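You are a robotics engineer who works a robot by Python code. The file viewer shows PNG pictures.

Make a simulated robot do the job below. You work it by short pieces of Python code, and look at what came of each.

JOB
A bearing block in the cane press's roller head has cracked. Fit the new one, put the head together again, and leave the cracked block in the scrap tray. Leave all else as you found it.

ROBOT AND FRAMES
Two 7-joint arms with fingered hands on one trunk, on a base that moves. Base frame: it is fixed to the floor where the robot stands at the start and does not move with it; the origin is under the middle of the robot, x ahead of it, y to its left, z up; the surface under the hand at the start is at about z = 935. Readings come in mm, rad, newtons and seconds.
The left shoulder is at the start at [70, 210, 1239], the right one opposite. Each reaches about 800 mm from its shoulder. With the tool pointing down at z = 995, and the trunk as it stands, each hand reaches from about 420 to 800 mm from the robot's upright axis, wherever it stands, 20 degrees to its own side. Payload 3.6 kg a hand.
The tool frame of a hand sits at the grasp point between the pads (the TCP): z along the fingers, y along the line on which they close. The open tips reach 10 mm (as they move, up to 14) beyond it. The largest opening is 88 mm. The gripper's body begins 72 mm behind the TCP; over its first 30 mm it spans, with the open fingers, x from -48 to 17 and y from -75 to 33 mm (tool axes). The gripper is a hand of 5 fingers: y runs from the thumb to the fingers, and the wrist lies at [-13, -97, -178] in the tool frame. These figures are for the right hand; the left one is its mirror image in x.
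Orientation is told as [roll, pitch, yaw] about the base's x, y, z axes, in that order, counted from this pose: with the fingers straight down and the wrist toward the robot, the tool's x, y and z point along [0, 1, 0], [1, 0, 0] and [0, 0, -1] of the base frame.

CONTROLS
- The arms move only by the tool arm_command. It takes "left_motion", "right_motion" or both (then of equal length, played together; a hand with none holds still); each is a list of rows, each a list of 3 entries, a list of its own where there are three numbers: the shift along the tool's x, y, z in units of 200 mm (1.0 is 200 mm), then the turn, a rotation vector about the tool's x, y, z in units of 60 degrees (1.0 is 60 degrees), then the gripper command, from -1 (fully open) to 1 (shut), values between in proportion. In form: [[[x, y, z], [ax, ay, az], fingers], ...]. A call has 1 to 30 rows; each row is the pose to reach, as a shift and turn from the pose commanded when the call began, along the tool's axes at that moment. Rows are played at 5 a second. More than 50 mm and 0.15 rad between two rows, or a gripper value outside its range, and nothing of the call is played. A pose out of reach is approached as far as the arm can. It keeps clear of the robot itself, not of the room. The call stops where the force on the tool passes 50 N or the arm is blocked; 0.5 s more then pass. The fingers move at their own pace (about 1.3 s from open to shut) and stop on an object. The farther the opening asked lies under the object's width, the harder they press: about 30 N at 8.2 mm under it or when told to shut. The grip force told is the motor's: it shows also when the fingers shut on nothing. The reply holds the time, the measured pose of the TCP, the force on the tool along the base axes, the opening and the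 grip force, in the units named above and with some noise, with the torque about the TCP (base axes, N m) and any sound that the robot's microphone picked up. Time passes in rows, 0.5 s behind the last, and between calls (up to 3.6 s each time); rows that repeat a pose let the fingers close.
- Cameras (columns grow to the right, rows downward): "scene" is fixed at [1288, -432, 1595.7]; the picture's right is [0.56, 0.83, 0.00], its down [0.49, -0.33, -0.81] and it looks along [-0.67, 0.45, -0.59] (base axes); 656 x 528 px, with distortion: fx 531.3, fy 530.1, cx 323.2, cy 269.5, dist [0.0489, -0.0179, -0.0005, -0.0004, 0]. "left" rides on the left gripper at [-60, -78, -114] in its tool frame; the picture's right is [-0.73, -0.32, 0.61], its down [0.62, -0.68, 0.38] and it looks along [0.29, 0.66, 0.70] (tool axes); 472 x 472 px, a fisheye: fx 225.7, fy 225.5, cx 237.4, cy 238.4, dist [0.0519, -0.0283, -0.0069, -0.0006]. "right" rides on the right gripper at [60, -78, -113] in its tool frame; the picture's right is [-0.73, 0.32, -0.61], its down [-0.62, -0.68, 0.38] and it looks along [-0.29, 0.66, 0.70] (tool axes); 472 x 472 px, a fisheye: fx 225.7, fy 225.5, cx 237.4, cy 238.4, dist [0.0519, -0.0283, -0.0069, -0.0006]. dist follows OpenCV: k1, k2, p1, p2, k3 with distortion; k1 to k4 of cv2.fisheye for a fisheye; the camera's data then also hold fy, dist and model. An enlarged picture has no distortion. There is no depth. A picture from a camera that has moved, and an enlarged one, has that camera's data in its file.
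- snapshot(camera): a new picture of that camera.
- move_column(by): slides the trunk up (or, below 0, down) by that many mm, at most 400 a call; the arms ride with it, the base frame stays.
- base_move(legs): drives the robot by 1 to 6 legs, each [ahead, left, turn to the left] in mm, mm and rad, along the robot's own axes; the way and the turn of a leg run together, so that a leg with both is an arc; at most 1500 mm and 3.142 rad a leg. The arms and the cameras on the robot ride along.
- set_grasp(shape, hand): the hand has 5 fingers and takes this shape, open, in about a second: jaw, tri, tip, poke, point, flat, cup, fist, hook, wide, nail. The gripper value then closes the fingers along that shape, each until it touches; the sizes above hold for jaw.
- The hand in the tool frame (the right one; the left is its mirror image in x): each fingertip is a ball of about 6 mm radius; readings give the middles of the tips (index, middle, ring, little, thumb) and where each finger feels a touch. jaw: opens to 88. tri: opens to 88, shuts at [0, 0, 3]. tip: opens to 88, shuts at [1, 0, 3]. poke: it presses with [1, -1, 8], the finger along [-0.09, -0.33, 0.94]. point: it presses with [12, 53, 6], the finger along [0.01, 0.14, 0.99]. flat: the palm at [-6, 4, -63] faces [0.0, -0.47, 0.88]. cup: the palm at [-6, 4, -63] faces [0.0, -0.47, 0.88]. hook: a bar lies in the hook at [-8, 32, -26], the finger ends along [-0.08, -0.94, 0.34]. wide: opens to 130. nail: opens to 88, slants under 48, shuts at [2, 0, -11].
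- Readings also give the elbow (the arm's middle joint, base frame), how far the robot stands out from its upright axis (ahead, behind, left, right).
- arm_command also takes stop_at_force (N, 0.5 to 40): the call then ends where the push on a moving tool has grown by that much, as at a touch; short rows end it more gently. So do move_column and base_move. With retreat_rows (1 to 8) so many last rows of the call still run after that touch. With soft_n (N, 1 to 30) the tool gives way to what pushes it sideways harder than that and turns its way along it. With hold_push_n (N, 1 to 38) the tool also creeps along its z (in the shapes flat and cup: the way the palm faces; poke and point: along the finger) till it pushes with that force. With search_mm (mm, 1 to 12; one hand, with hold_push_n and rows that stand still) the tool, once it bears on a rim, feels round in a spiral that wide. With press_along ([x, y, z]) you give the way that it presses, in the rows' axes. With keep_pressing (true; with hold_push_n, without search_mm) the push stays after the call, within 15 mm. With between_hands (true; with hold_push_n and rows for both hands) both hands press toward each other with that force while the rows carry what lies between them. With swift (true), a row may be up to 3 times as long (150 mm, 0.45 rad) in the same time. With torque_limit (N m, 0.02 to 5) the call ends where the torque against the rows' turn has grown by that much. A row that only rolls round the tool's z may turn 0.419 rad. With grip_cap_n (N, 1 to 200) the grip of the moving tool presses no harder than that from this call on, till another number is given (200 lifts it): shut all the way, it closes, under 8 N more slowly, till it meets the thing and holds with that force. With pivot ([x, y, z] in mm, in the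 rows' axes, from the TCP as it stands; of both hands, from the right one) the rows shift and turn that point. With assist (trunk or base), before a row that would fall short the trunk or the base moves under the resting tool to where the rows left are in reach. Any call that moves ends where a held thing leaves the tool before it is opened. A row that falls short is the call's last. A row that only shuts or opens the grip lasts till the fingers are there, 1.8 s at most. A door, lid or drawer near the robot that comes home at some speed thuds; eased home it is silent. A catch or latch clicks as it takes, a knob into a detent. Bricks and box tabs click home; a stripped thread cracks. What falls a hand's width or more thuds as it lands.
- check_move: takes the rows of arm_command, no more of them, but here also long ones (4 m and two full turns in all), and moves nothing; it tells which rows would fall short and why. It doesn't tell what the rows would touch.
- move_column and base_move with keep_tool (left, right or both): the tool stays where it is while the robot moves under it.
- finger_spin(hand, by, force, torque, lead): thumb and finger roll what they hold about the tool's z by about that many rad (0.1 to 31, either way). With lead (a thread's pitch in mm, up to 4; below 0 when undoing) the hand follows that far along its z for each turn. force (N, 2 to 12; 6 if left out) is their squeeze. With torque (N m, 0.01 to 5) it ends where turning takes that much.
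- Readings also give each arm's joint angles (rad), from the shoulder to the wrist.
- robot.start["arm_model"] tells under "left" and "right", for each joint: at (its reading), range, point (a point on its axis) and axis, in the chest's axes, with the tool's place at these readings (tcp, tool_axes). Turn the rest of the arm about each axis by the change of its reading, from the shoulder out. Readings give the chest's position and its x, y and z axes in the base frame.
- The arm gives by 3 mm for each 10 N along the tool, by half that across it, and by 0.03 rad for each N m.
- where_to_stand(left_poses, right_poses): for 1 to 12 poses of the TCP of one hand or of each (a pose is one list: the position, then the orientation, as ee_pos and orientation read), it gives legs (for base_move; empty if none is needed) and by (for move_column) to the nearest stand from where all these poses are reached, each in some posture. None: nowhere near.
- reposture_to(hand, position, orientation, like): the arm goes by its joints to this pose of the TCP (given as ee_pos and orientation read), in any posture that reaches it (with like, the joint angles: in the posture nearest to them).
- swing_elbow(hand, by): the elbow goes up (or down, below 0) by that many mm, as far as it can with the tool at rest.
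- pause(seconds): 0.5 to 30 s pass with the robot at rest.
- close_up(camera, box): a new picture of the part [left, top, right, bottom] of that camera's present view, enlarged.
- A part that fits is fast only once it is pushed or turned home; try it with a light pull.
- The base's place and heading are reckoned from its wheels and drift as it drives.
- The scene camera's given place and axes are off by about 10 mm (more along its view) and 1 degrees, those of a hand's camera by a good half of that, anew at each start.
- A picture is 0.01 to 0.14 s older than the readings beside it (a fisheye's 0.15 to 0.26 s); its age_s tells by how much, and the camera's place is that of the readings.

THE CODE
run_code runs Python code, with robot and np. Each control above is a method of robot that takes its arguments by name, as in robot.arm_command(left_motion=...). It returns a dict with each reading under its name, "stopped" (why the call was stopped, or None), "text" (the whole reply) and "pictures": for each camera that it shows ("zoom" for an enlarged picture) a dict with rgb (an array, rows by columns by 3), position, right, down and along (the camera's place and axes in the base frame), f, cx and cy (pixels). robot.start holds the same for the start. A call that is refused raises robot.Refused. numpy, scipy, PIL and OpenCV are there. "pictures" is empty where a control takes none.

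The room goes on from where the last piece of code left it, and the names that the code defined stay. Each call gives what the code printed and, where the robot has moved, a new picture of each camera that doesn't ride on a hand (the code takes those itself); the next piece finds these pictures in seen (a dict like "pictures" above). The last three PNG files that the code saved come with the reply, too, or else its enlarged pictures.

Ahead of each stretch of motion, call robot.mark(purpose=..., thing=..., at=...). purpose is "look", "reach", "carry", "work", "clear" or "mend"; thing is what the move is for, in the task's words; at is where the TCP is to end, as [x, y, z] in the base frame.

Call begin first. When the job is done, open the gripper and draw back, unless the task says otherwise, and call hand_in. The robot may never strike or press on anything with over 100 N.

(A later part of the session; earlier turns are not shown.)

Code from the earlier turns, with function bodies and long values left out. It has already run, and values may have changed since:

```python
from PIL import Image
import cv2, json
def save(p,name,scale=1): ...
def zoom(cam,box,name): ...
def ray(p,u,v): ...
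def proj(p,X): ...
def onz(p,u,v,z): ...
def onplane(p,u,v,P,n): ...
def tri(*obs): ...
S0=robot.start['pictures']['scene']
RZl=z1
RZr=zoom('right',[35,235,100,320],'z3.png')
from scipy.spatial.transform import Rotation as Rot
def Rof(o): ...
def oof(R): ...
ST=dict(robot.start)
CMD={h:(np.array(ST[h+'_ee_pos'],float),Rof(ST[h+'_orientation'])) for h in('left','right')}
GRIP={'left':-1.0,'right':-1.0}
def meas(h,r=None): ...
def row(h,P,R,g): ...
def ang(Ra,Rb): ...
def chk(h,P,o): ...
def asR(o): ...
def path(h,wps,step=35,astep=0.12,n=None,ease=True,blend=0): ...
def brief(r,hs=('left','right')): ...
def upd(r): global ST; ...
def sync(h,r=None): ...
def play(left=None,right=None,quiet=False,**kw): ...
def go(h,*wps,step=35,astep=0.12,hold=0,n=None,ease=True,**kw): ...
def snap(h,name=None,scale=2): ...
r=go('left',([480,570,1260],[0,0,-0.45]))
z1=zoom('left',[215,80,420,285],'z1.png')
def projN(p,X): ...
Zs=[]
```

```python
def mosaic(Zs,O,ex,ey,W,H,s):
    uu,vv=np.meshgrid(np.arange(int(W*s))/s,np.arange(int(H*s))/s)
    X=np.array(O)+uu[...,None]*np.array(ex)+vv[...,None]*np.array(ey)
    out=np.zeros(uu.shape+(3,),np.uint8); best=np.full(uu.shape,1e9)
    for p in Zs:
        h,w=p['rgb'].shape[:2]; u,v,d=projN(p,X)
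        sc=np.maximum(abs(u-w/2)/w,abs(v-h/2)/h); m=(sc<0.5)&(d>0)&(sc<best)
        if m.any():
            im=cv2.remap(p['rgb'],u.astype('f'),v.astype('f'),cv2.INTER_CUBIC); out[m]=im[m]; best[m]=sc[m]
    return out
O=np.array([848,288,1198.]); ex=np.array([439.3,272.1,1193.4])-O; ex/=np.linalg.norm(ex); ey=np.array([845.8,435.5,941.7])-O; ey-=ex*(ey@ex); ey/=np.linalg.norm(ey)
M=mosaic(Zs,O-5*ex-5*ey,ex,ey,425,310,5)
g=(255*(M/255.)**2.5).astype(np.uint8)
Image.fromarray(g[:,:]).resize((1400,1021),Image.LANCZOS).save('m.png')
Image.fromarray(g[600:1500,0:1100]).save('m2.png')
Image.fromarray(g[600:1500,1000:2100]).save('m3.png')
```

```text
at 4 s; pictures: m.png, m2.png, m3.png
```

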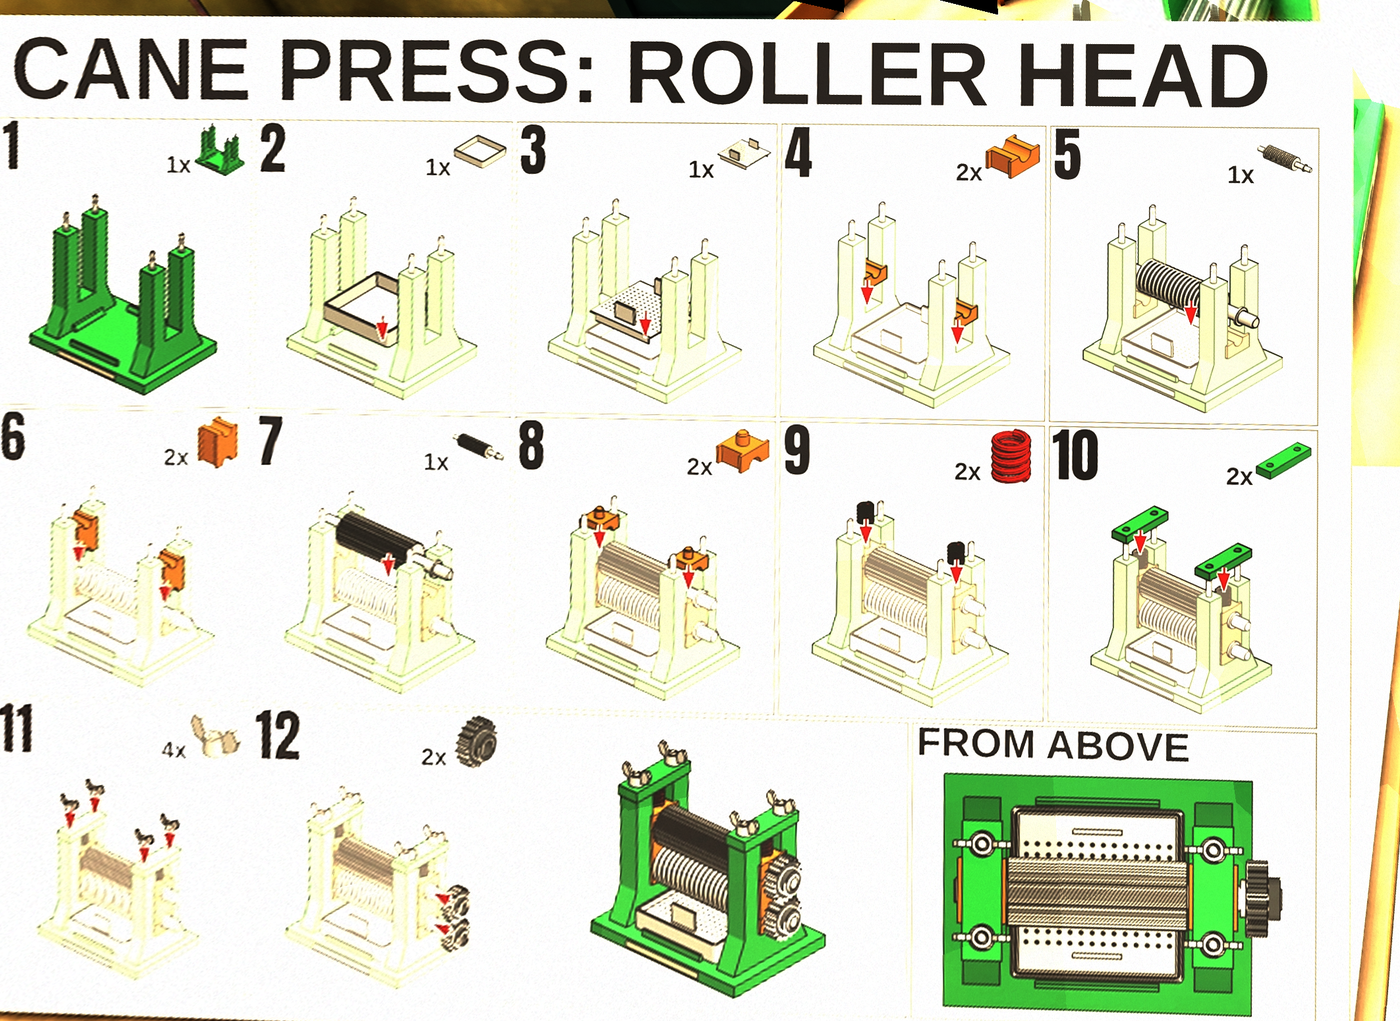

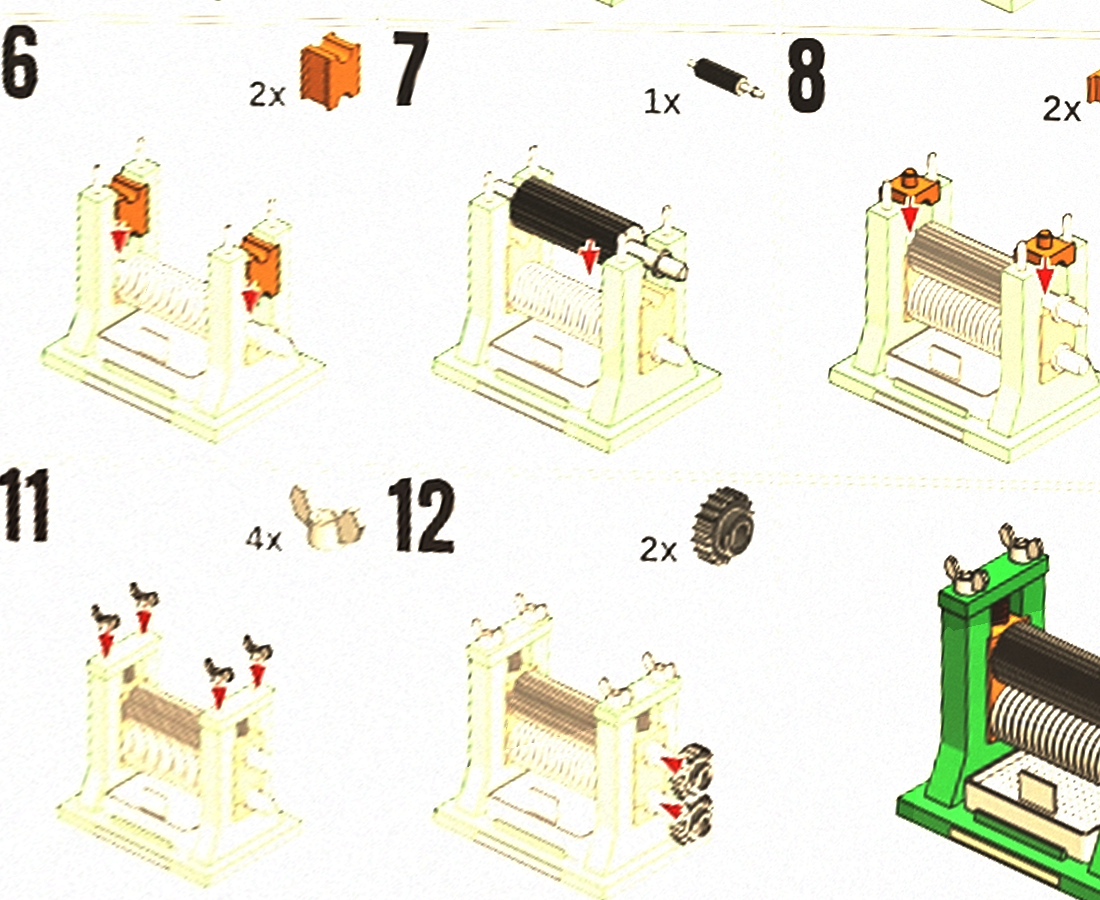

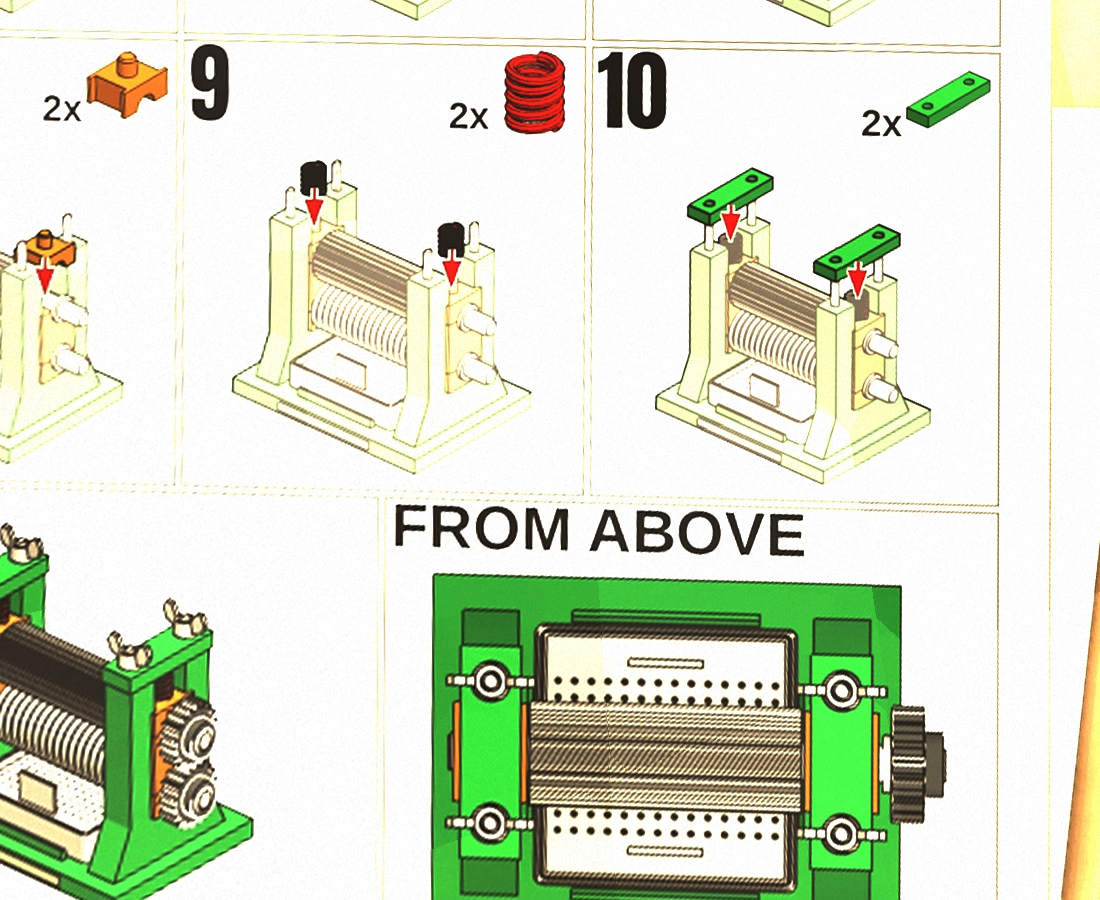

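```python
def crop(x0,y0,x1,y1,s=14,gam=2.5):
    k=425/1400
    m=mosaic(Zs,O+(x0*k-5)*ex+(y0*k-5)*ey,ex,ey,(x1-x0)*k,(y1-y0)*k,s)
    return (255*(m/255.)**gam).astype(np.uint8)
ic=[crop(a,b,a+90,b+75) for a,b in [(970,120),(1240,120),(175,405),(435,410),(695,415),(965,420),(1240,425),(170,700),(430,705)]]
Image.fromarray(np.vstack([np.hstack(ic[i:i+3]) for i in (0,3,6)])).save('m.png')
Image.fromarray(np.hstack([crop(270,470,500,700,9),crop(270,770,500,1000,9)])).save('m2.png')
Image.fromarray(crop(920,760,1310,1020,11)).save('m3.png')
```

```text
at 4 s; pictures: m.png, m2.png, m3.png
```

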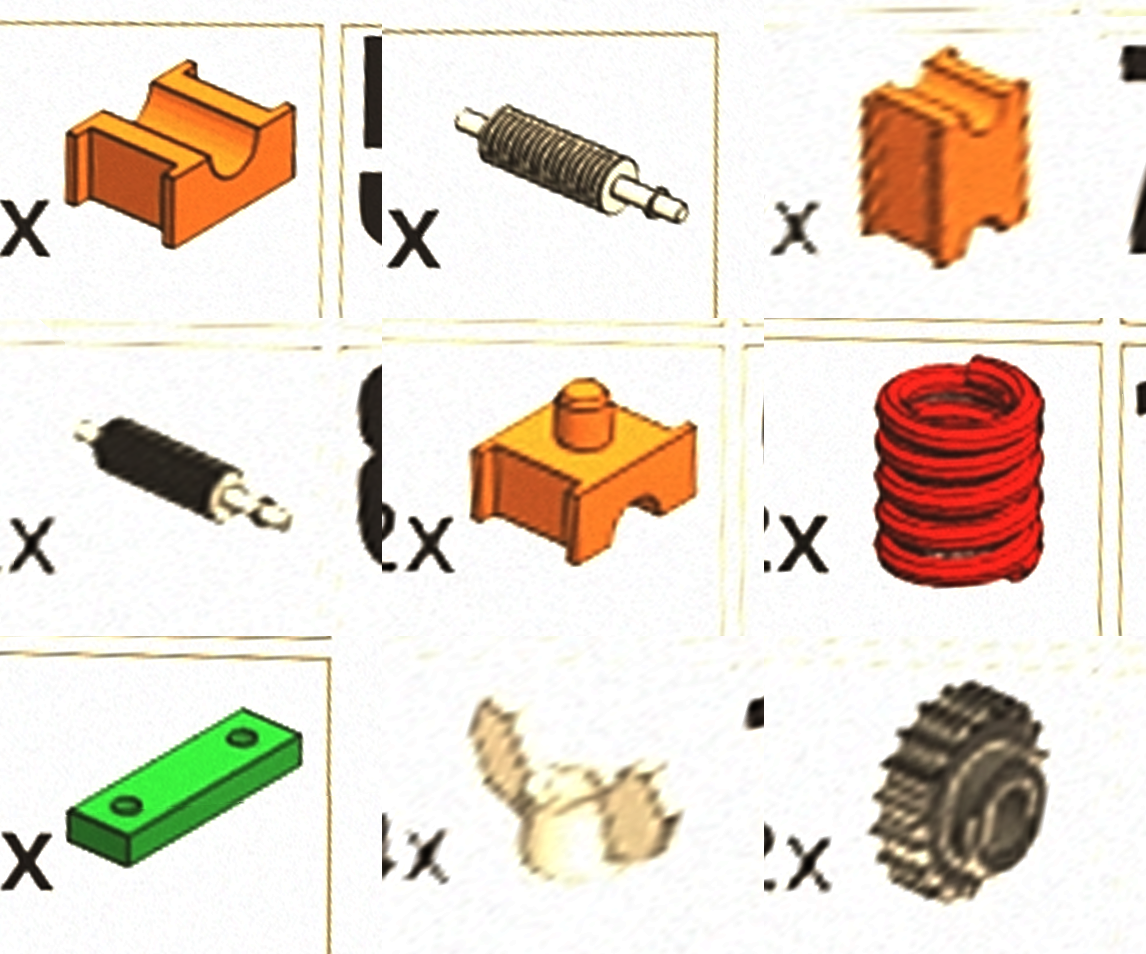

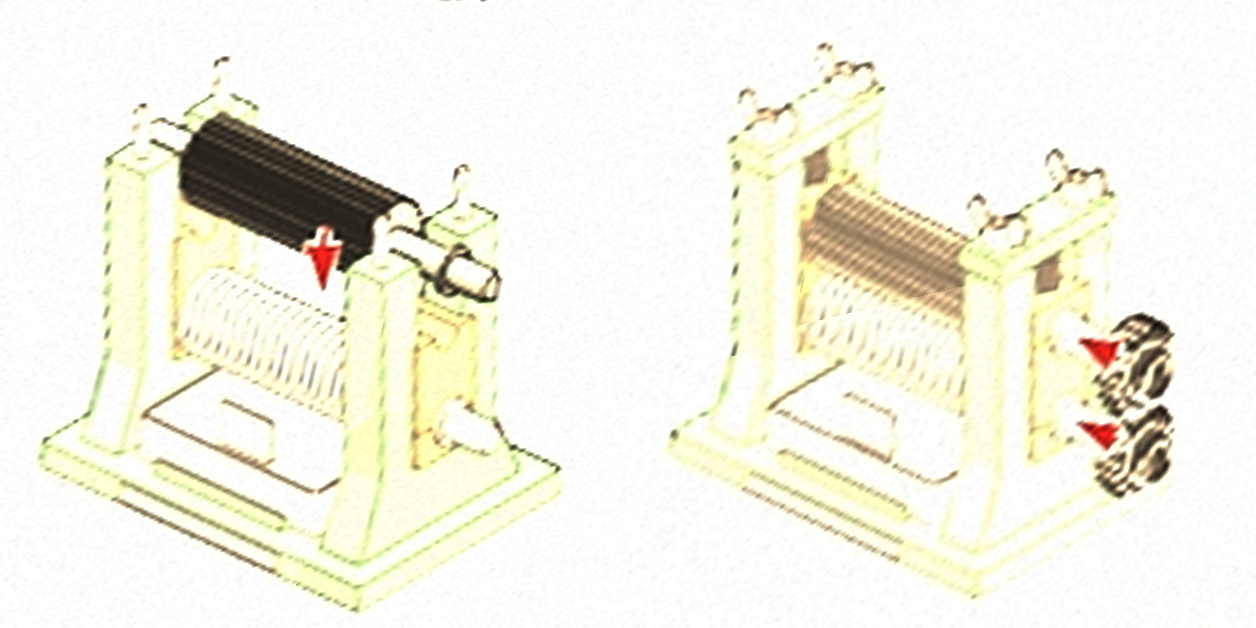

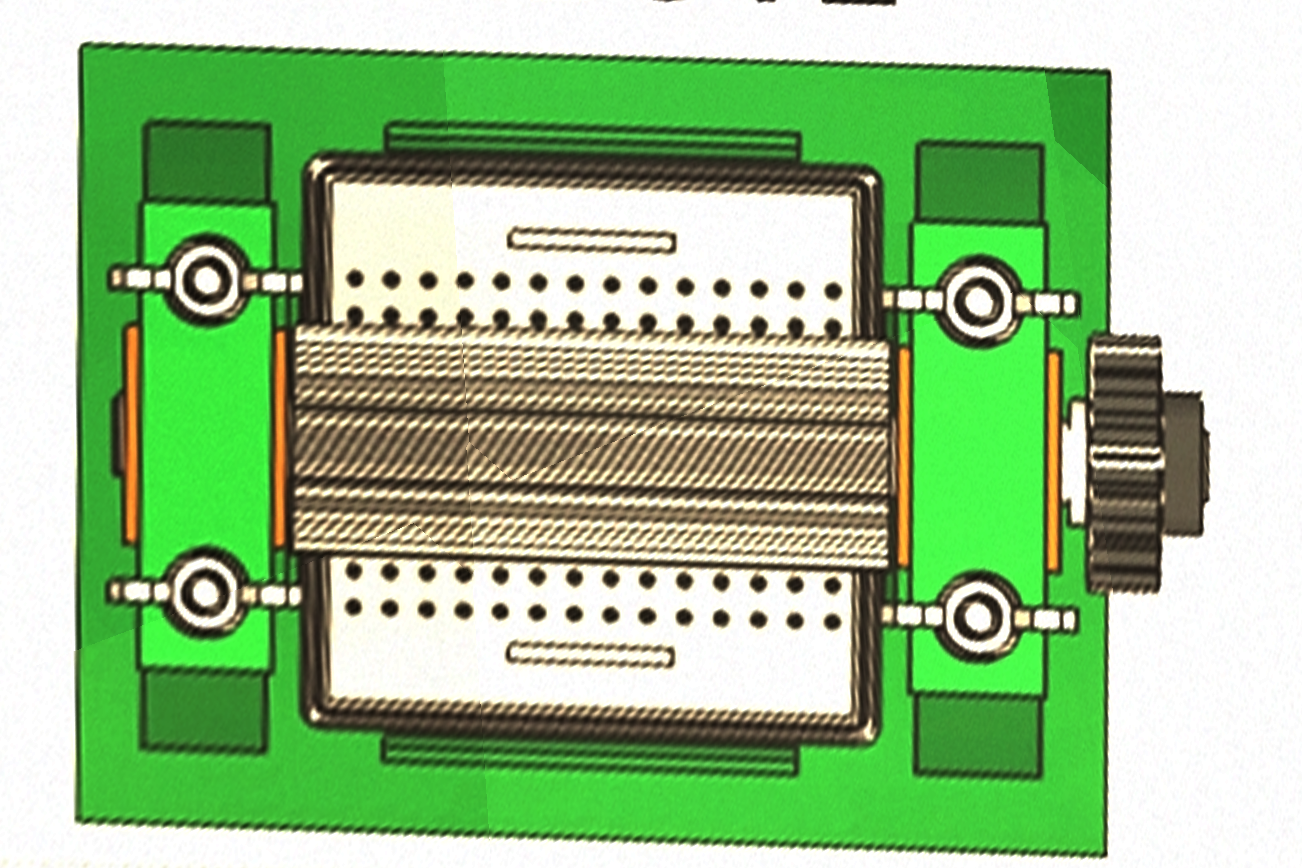

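```python
PICS={}
def grab(cam,name,box=None,file=None):
    r=robot.close_up(camera=cam,box=[float(b) for b in box]) if box is not None else robot.snapshot(camera=cam)
    p=dict(r['pictures']['zoom' if box is not None else cam]); p['cam']=cam
    if cam!='scene':
        src=r if cam+'_ee_pos' in r else ST
        p['tcp']=meas(cam,src)
    PICS[name]=p
    if file: save(p,file,1 if box is not None or cam=='scene' else 2)
    return p
r=robot.snapshot(camera='left'); print(r.keys())
grab('left','L1_top',[360,40,410,90],'z1.png')
grab('left','L1_new',[315,40,365,90],'z2.png')
robot.mark(purpose='look',thing='cracked bearing block',at=[450,390,1270])
r=go('left',([450,390,1270],[0,0,-0.3]))
p=grab('left','L2'); c=proj(p,[560,176,1045]); print(c)
grab('left','L2_face',[c[0]-28,c[1]-28,c[0]+28,c[1]+28],'z3.png');
```

```text
dict_keys(['stopped', 'text', 'taken', 'pictures'])
t=5.8 stopped=None
 left pos [449.3, 389.7, 1271.1] ori [0.002, 0.001, -0.299] F [0.6, -0.2, 0.0] T [-0.01, 0.02, 0.01] gap 87.7 gf 0.1
 left joints allow a turn about the tool's z of: [0.873, -1.571]
[354.   178.54]
at 6 s; pictures: scene, z1.png, z2.png, z3.png
```

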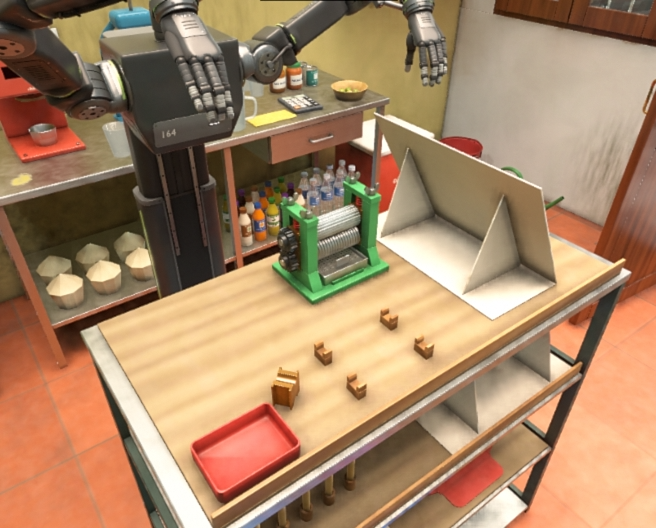

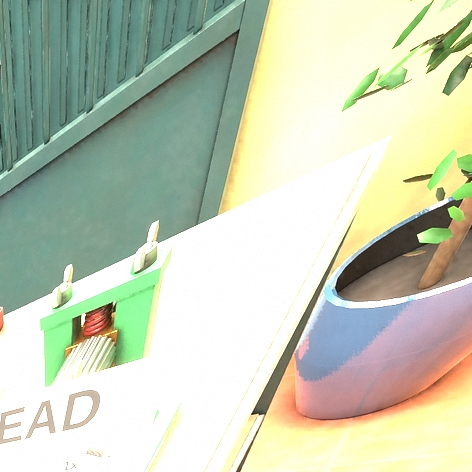

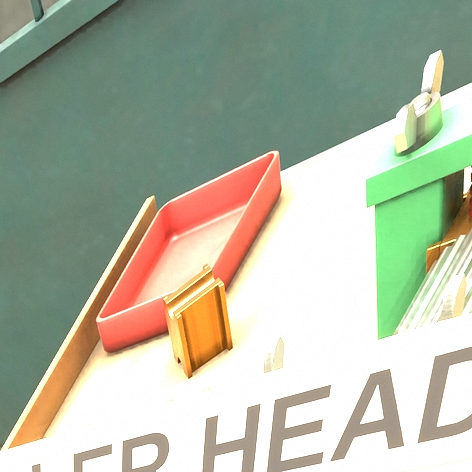

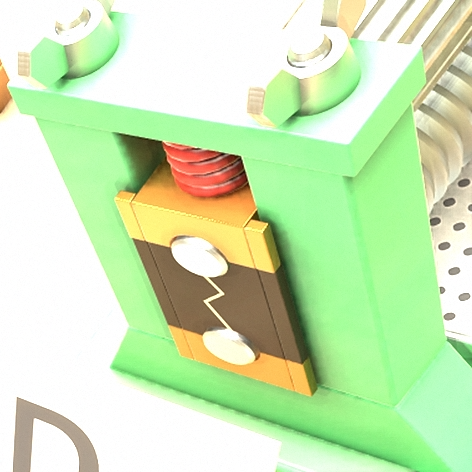

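```python
def zat(cam,name,X,half,file=None,ref=None):
    p=ref or (S0 if cam=='scene' else robot.snapshot(camera=cam)['pictures'][cam])
    c=proj(p,X); h,w=p['rgb'].shape[:2]; hx=half*w/h
    c=np.array([np.clip(c[0],hx,w-hx),np.clip(c[1],half,h-half)])
    return grab(cam,name,[c[0]-hx,c[1]-half,c[0]+hx,c[1]+half],file)
def up(name,file,s=2):
    save(PICS[name],file,s)
zat('scene','S_capR',[559,12,1108],22); up('S_capR','z1.png',1.5)
zat('scene','S_capL',[553,158,1112],22); up('S_capL','z2.png',1.5)
zat('left','L2_all',[556,90,1100],62); up('L2_all','z3.png',2)
```

```text
at 6 s; pictures: z1.png, z2.png, z3.png
```

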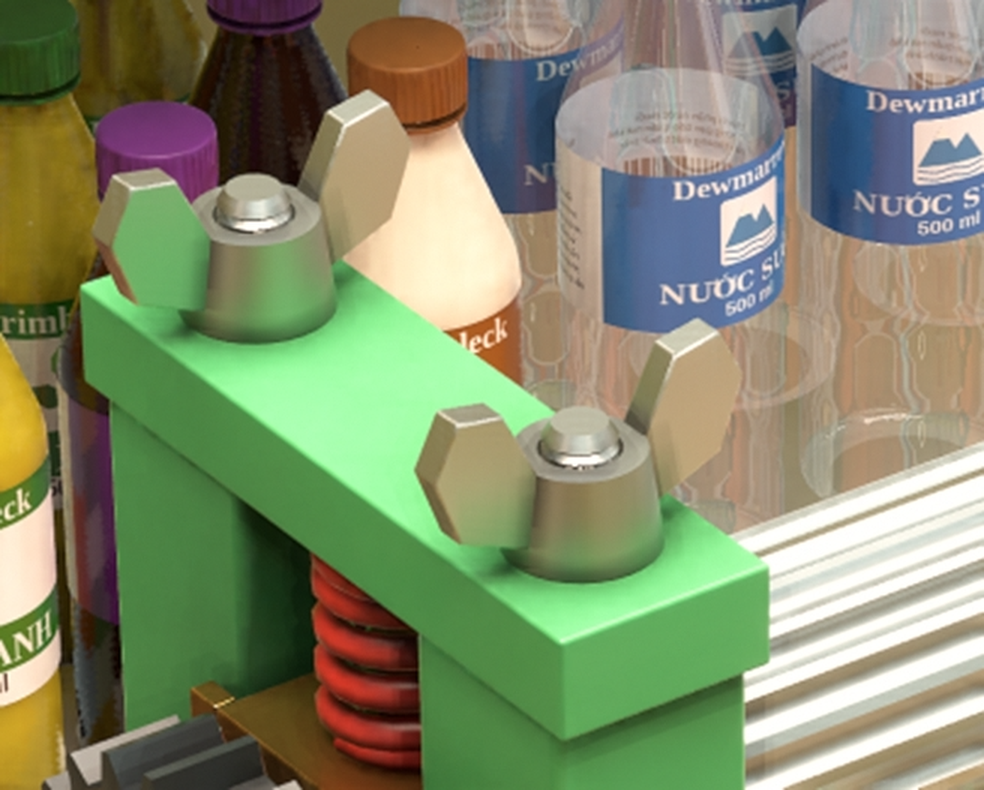

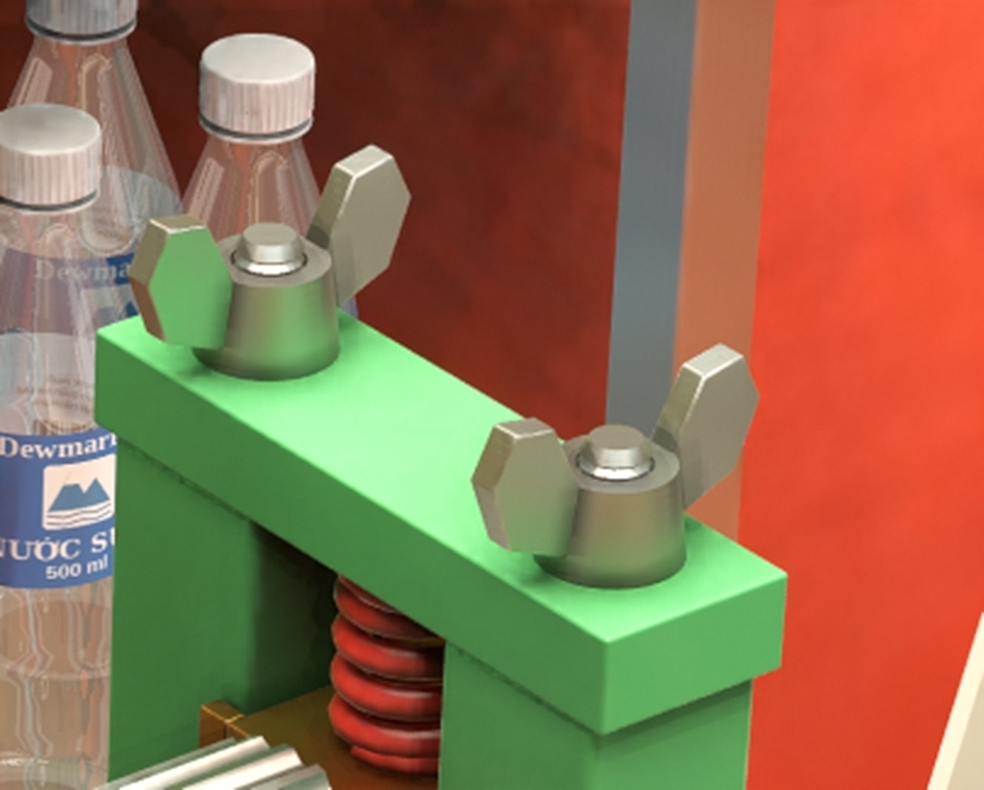

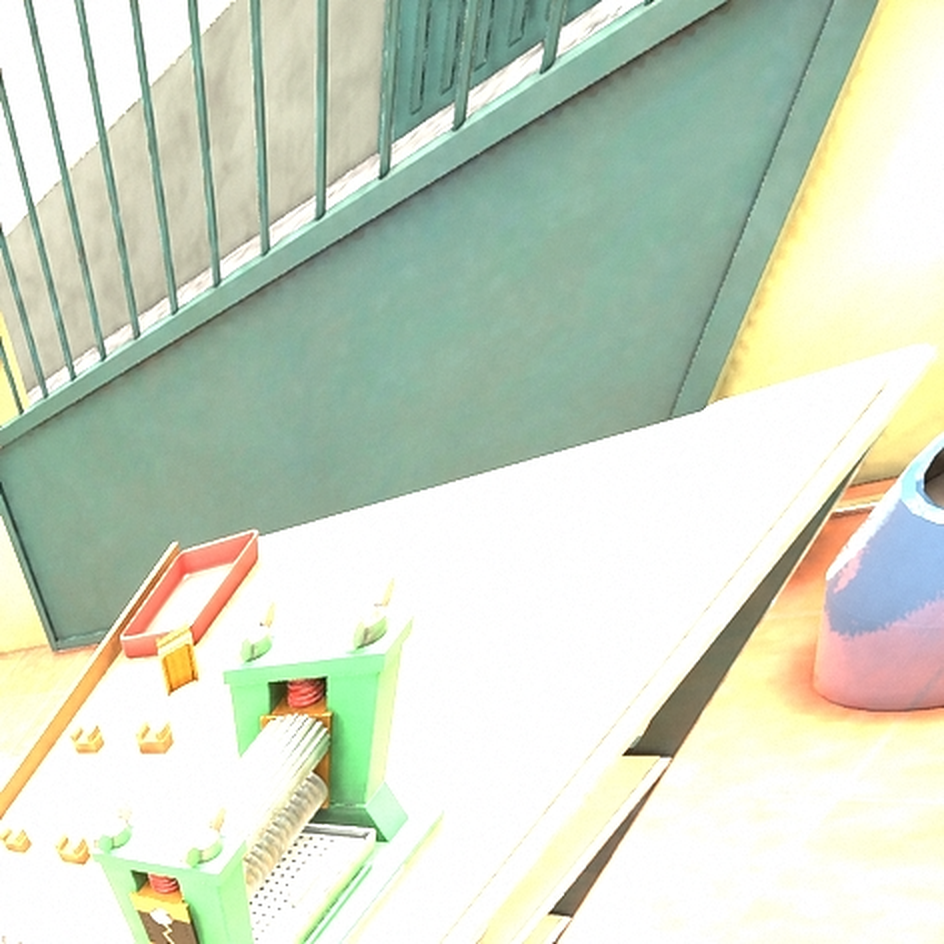

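```python
RZr['cam']='right'; RZr['tcp']=meas('right',robot.start); PICS['R0_capR']=RZr
RZl['cam']='right'; RZl['tcp']=meas('right',robot.start); PICS['R0_capL']=RZl
zat('right','R0_new',[795,-174,955],20); 
def gv(gap): return 1-2*gap/88.
robot.mark(purpose='reach',thing='wing nut, right near',at=[529,12,1114])
r=upd(robot.set_grasp(shape='tip',hand='right')); print(r['right_fingertips'], r['right_finger_gap'])
GRIP['right']=-1
r=go('right',([535,-10,1215],[0,0,0],gv(50)))
print(r['text'])
p=grab('right','R1',file='z1.png')
zat('right','R1_capR',[559,12,1108],55,ref=p); up('R1_capR','z2.png')
zat('right','R1_capL',[553,158,1112],45,ref=p); up('R1_capL','z3.png')
```

```text
[[1.0, 48.3, 2.0], [-8.2, -3.6, -37.6], [-21.2, -6.3, -43.2], [-30.8, -8.1, -46.6], [0.0, -50.8, 1.3]] 83.1
t=8.7 stopped=None
 right pos [537.0, -10.5, 1213.4] ori [-0.001, -0.003, -0.002] F [-0.4, 0.2, -0.4] T [-0.03, -0.02, 0.02] gap 33.9 gf 0.2
 right joints allow a turn about the tool's z of: [1.047, -0.873]
t: 8.7
left_ee_pos: [448.9, 390.0, 1271.1]
left_orientation: [0.001, -0.001, -0.299]
left_force: [0.4, -0.3, 0.6]
left_ft_torque: [0.01, -0.01, 0.0]
left_finger_gap: 87.7
left_gripper_force: 0.0
left_shape: jaw
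left_fingertips: [[-5.3, 49.4, 2.1], [9.3, 49.3, 3.5], [23.3, 50.6, -0.1], [35.7, 48.1, -16.0], [-0.3, -50.2, 0.1]]
left_joint angles: [0.134, 2.0, 0.201, 1.796, 2.077, -1.134, -0.007]
left_elbow: [76.7, 488.1, 1373.1]
right_ee_pos: [537.0, -10.5, 1213.4]
right_orientation: [-0.001, -0.003, -0.002]
right_force: [-0.4, 0.2, -0.4]
right_ft_torque: [-0.03, -0.02, 0.02]
right_finger_gap: 33.9
right_gripper_force: 0.2
right_shape: tip
right_fingertips: [[1.1, 19.2, 3.1], [-6.9, -3.2, -41.1], [-20.5, -6.1, -48.0], [-29.6, -7.4, -53.0], [0.3, -21.7, 2.8]]
right_joint angles: [2.365, 0.29, -2.068, 1.698, -1.478, 1.105, -1.789]
right_elbow: [289.3, -275.4, 1443.3]
right joints allow a turn about the tool's z of: [1.047, -0.873]
trunk travel left (down, up): [-775.0, 165.0]
robot x, y, heading: [-2.5, -3.6, 0.002]
stands out: [578.0, 267.0, 560.0, 340.0]
chest position: [2.9, 2.1, 1238.0]
chest axes: [[1.0, 0.0, -0.0023], [0.0, 1.0, -0.0014], [0.0023, 0.0014, 1.0]]
at 9 s; pictures: scene, z1.png, z2.png, z3.png
```

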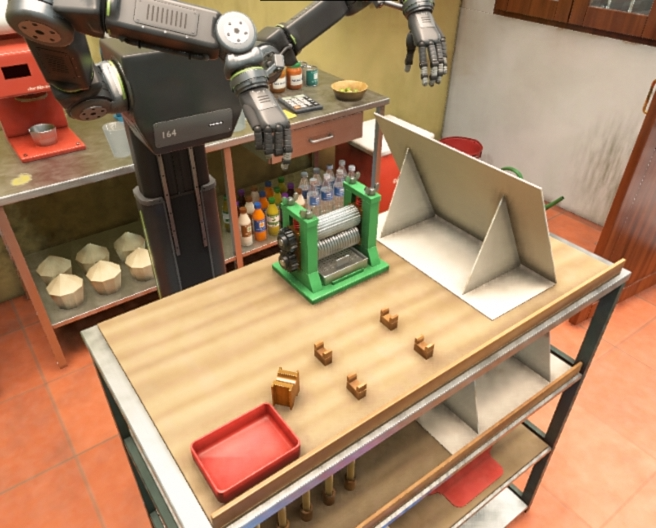

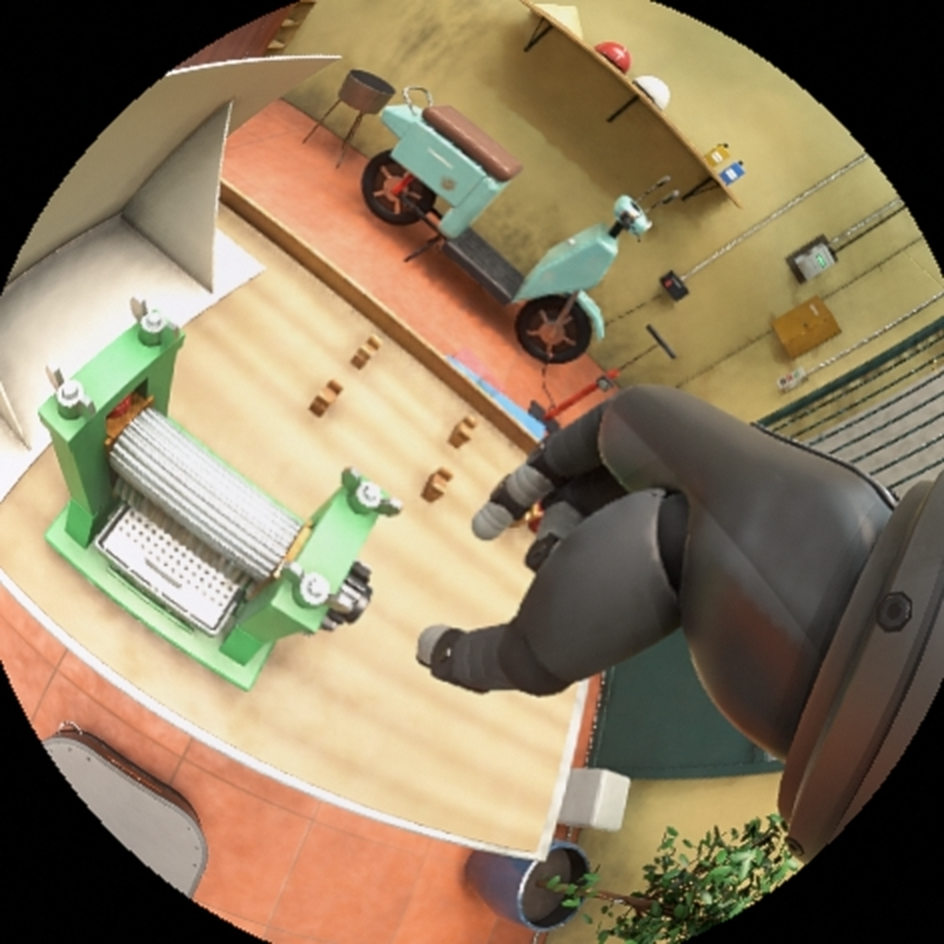

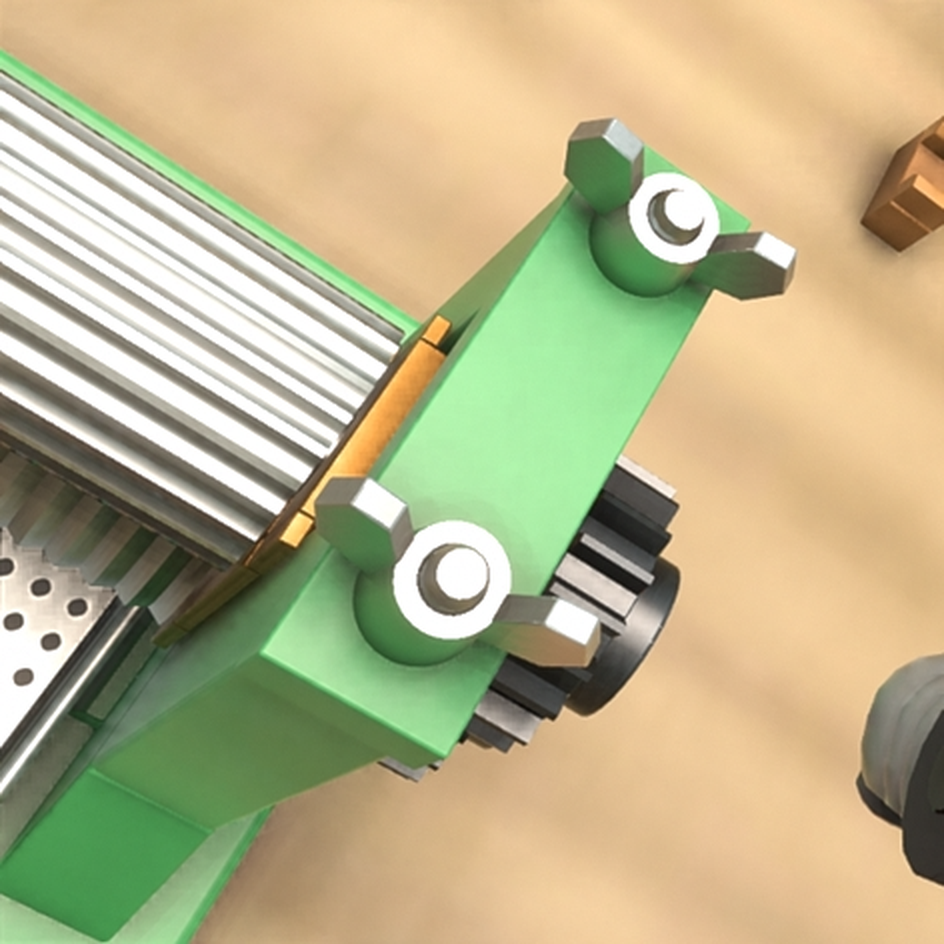

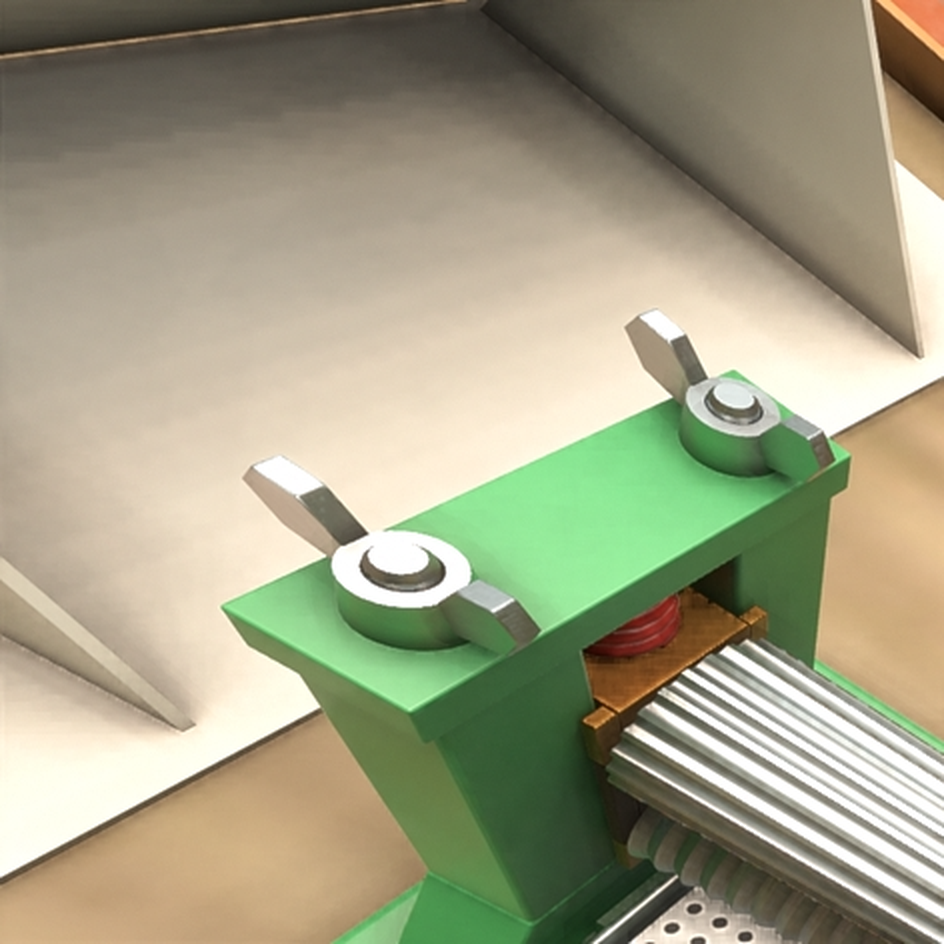

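```python
def camR(p):
    R=np.array([p['right'],p['down'],p['along']]).T; U,_,V=np.linalg.svd(R); return U@V
for n in ['R0_capR','R0_capL','R0_new','R1','R1_capR','R1_capL','L2','L2_face']:
    p=PICS[n]; P,R=p['tcp']; print(n,p['position'],R.T@(p['position']-P),(R.T@camR(p)).T.round(4).tolist())
p=PICS['R1']
a=grab('right','R1_tips',[195,225,285,345]); up('R1_tips','z1.png')
P,R=meas('right'); 
for t in (ST['right_fingertips'][0],ST['right_fingertips'][4]): print(2*proj(a,P+R@np.array(t)))
zat('scene','S_tips',[535,-10,1225],25); up('S_tips','z2.png',1.5)
for t in (ST['right_fingertips'][0],ST['right_fingertips'][4]): print(1.5*proj(PICS['S_tips'],P+R@np.array(t)))
```

```text
R0_capR [ 498.1  -75.2 1459.2] [  58.11  -76.09 -111.93] [[-0.726, 0.3224, -0.6074], [-0.6241, -0.6798, 0.3851], [-0.2888, 0.6587, 0.6948]]
R0_capL [ 498.1  -75.2 1459.2] [  58.11  -76.09 -111.93] [[-0.726, 0.3224, -0.6074], [-0.6241, -0.6798, 0.3851], [-0.2888, 0.6587, 0.6948]]
R0_new [ 497.8  -74.9 1459. ] [  58.2   -75.99 -112.09] [[-0.726, 0.3232, -0.607], [-0.6242, -0.6802, 0.3844], [-0.2886, 0.658, 0.6955]]
R1 [ 459.9   49.  1327.1] [  59.23  -76.88 -113.99] [[-0.7267, 0.3248, -0.6053], [-0.6234, -0.6819, 0.3826], [-0.2885, 0.6553, 0.6981]]
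R1_capR [ 459.9   49.  1327.1] [  59.23  -76.88 -113.99] [[-0.7269, 0.3248, -0.605], [-0.6233, -0.6817, 0.383], [-0.2881, 0.6555, 0.6981]]
R1_capL [ 459.9   49.  1327.1] [  59.23  -76.88 -113.99] [[-0.7269, 0.3248, -0.605], [-0.6233, -0.6817, 0.383], [-0.2881, 0.6555, 0.6981]]
L2 [ 358.7  355.  1383.3] [ -59.62  -76.47 -112.24] [[-0.7254, -0.3209, 0.6089], [0.6238, -0.6803, 0.3847], [0.2908, 0.659, 0.6937]]
L2_face [ 358.7  355.  1383.3] [ -59.62  -76.47 -112.24] [[-0.7254, -0.3209, 0.6089], [0.6238, -0.6803, 0.3847], [0.2908, 0.659, 0.6937]]
[477.35 258.16]
[329.57 635.41]
[601.4  587.85]
[405.69 457.68]
at 9 s; pictures: z1.png, z2.png
```

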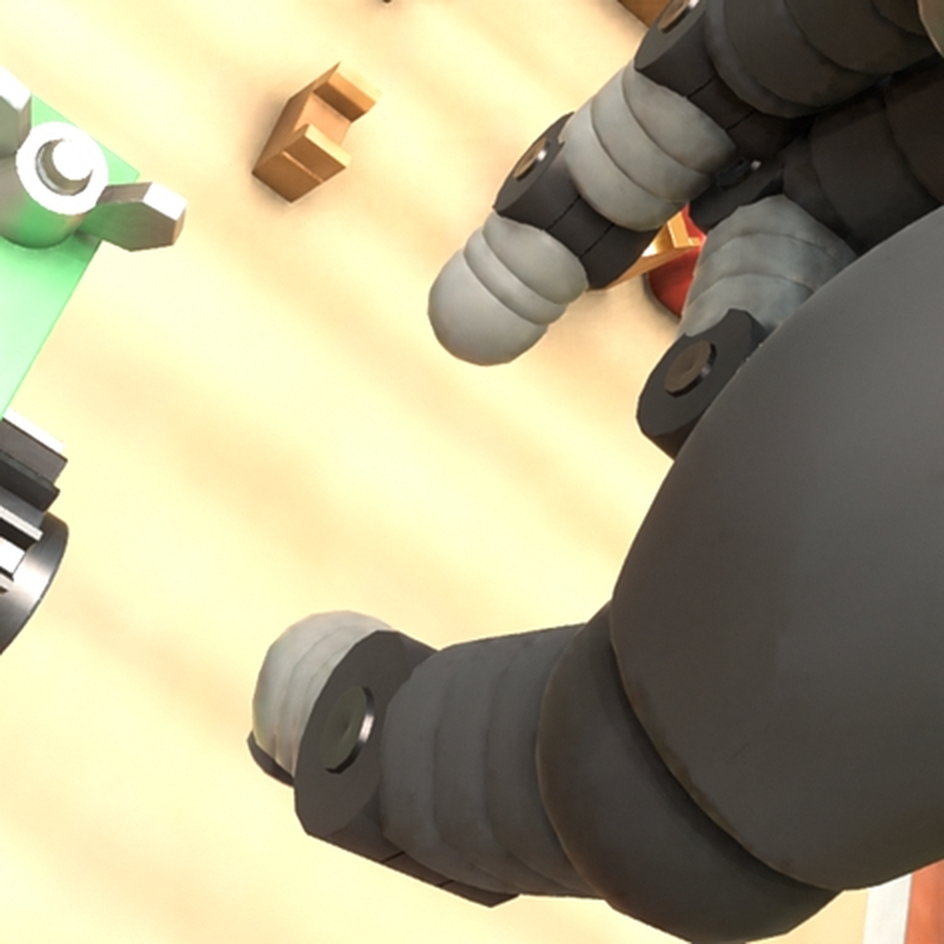

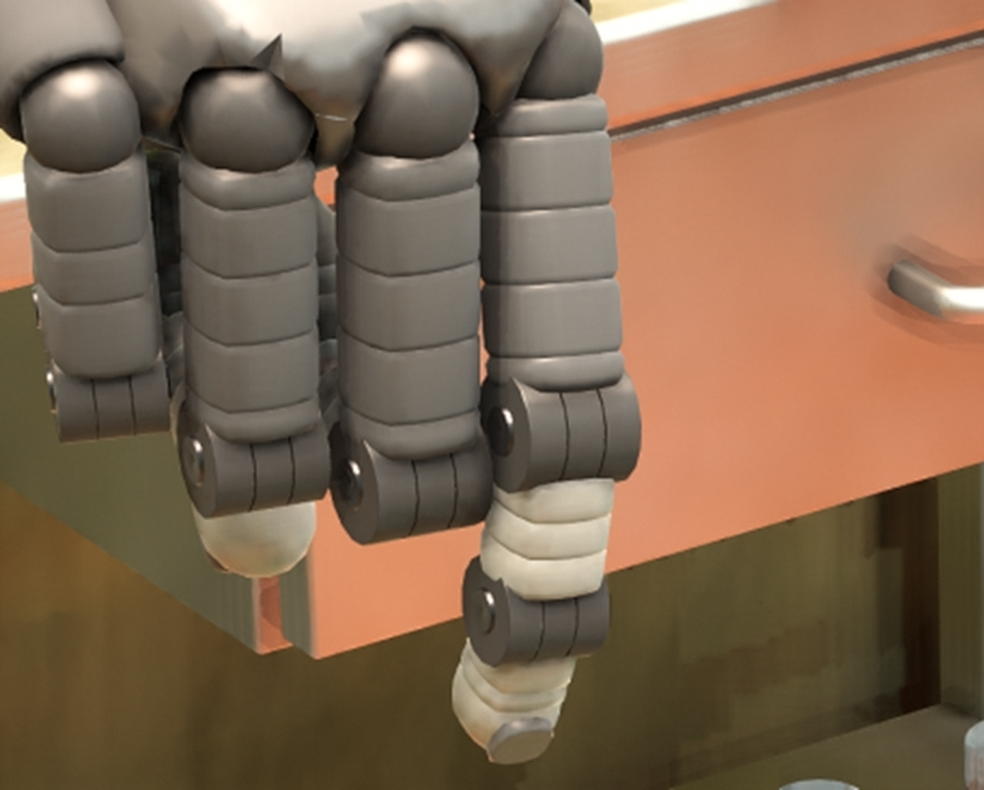

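```python
from scipy.optimize import least_squares
PAR=dict(cx=(556,30),cy=(85,30),yaw=(0,0.1),zc=(1105,30),hy=(73,10),hx=(30,5),cw=(13,3),cl=(45,5),ct=(10,3),st=(15,5))
def PF(q,x,y,z):
    c,s=np.cos(q['yaw']),np.sin(q['yaw']); return np.array([q['cx']+c*x-s*y,q['cy']+s*x+c*y,z])
SG={'R':-1,'L':1,'N':-1,'F':1,'+':1,'-':-1}
FREE={}
def point(q,n):
    if callable(n): return n(q)
    if not isinstance(n,str): return np.array(n,float)
    if n in FREE: return np.array([q[n+'.x'],q[n+'.y'],q[n+'.z']])
    if n[0]=='s': return PF(q,SG[n[2]]*q['hx'],SG[n[1]]*q['hy'],q['zc']+q['st'])
    if n[0]=='c': return PF(q,SG[n[2]]*q['cl'],SG[n[1]]*q['hy']+SG[n[3]]*q['cw'],q['zc']-(q['ct'] if n[4:]=='b' else 0))
OBS=[]
def ob(pic,s,d,sig=1.0):
    for n,(u,v) in (d.items() if isinstance(d,dict) else d): OBS.append((pic,n,(u+0.5)/s-0.5,(v+0.5)/s-0.5,sig))
def free(n,X): FREE[n]=np.array(X,float)
def cor(p,q,key=None):
    c=p['cam']; R=camR(p); o=dict(p)
    dt=np.array([q[c+'t%d'%i] for i in range(3)]); dr=np.array([q[c+'r%d'%i] for i in range(3)])
    pos=p['position']+R@dt; R=R@Rot.from_rotvec(dr).as_matrix()
    if key and key+'t0' in q:
        pos=pos+np.array([q[key+'t%d'%i] for i in range(3)]); R=Rot.from_rotvec([q[key+'r%d'%i] for i in range(3)]).as_matrix()@R
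    o['position']=pos; o['right'],o['down'],o['along']=R.T; return o
EXTRA=[]
def solve(verbose=True):
    global Q
    pr=dict(PAR)
    for c,(a,b) in dict(scene=(12,0.02),left=(5,0.01),right=(5,0.01)).items():
        for i in range(3): pr[c+'t%d'%i]=(0,a); pr[c+'r%d'%i]=(0,b)
    for k in sorted({o[0].split('_')[0] for o in OBS if o[0][0]!='S'}):
        for i in range(3): pr[k+'t%d'%i]=(0,0.5); pr[k+'r%d'%i]=(0,0.0015)
    for n,X in FREE.items():
        for a,x in zip('xyz',X): pr[n+'.'+a]=(x,200)
    keys=list(pr); m=np.array([pr[k][0] for k in keys],float); sg=np.array([pr[k][1] for k in keys],float)
    def res(x,det=False):
        q=dict(zip(keys,m+x*sg)); C={}; out=[]
        for pic,n,u,v,s in OBS:
            if pic not in C: C[pic]=cor(PICS[pic],q,pic.split('_')[0])
            out+=list((proj(C[pic],point(q,n))-[u,v])/s)
        if det: return np.array(out).reshape(-1,2)
        for e in EXTRA: out+=list(np.atleast_1d(e(q)))
        return np.r_[out,x]
    x0=np.array([(Q.get(k,mm)-mm)/s for k,mm,s in zip(keys,m,sg)])
    s=least_squares(res,x0,loss='soft_l1',f_scale=2.0); Q=dict(zip(keys,m+s.x*sg))
    sd=np.sqrt(np.diag(np.linalg.inv(s.jac.T@s.jac)))*sg; SD=dict(zip(keys,sd))
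    if verbose:
        print({k:'%.3f±%.3f'%(Q[k],SD[k]) if abs(Q[k])<1 else '%.1f±%.1f'%(Q[k],SD[k]) for k in PAR})
        for c in('scene','left','right'): print(c,np.array([Q[c+'t%d'%i] for i in range(3)]),np.degrees([Q[c+'r%d'%i] for i in range(3)]))
        for o,e in zip(OBS,res(s.x,True)):
            if np.hypot(*e)>2.2: print('  res',o[0],o[1] if isinstance(o[1],str) else '',e)
Q={}
ob('S_capR',1.5,{'sRN':(251,186),'sRF':(581,419),'cR--':(82,286),'cR+-':(563,644),'cR++':(769,566),'cR+-b':(565,740),'cR++b':(769,661),'cR--b':(84,381)},1.5)
ob('S_capL',1.5,{'sLN':(269,234),'sLF':(615,436),'cL--':(97,330),'cL+-':(606,642),'cL++':(787,574),'cL--b':(96,422),'cL+-b':(602,735),'cL++b':(781,665)},1.5)
ob('R0_capR',1,{'sRN':(128,214),'sRF':(312,67),'cR--':(139,293),'cR-+':(43,249),'cR+-':(383,73),'cR++':(316,32)},1.2)
ob('R0_capL',1,{'sLF':(137,114),'cL+-':(247,146)},1.5)
ob('R1_capR',2,{'sRN':(463,572),'sRF':(684,209),'cR-+':(262,655),'cR--':(446,757),'cR+-':(750,225)})
ob('R1_capL',2,{'sLN':(398,556),'sLF':(734,396),'cL-+':(222,607),'cL--':(413,713),'cL+-':(851,457),'cL++':(733,370),'cL--b':(426,743),'cL+-b':(847,488)})
ob('L2_face',1,{'cL-+':(352,146),'cL-+b':(351,177),'cL++':(8,83),'cL++b':(20,113),'cL--':(422,45),'sLN':(308,41),'sLF':(71,15)},1.5)
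P,R=meas('right'); it=P+R@np.array(ST['right_fingertips'][0])
ob('R1_tips',2,[(it,(487,308))],4); ob('S_tips',1.5,[(it,(512,709))],7)
solve()
for n in ['sRN','sRF','sLN','sLF']: print(n,point(Q,n))
```

```text
{'cx': '559.9±1.3', 'cy': '92.1±1.1', 'yaw': '0.031±0.005', 'zc': '1117.3±1.1', 'hy': '74.9±0.4', 'hx': '29.9±0.2', 'cw': '12.7±0.1', 'cl': '44.6±0.2', 'ct': '11.3±0.2', 'st': '14.4±0.2'}
scene [  3.93 -10.77 -16.25] [-0.09  0.58  0.26]
left [-6.35 -1.82 -6.83] [-0.25  0.08 -0.46]
right [-0.49 -3.11 -0.36] [ 0.21 -0.11  0.43]
  res R0_capR sRN [4.66 1.52]
  res L2_face cL-+ [-2.24 -1.13]
  res L2_face cL-+b [ 2.85 -0.08]
  res S_tips  [-2.88 -0.41]
sRN [ 532.37   16.37 1131.72]
sRF [ 592.11   18.23 1131.72]
sLN [ 527.69  166.05 1131.72]
sLF [ 587.44  167.91 1131.72]
at 9 s; pictures: none, as the robot has not moved
```

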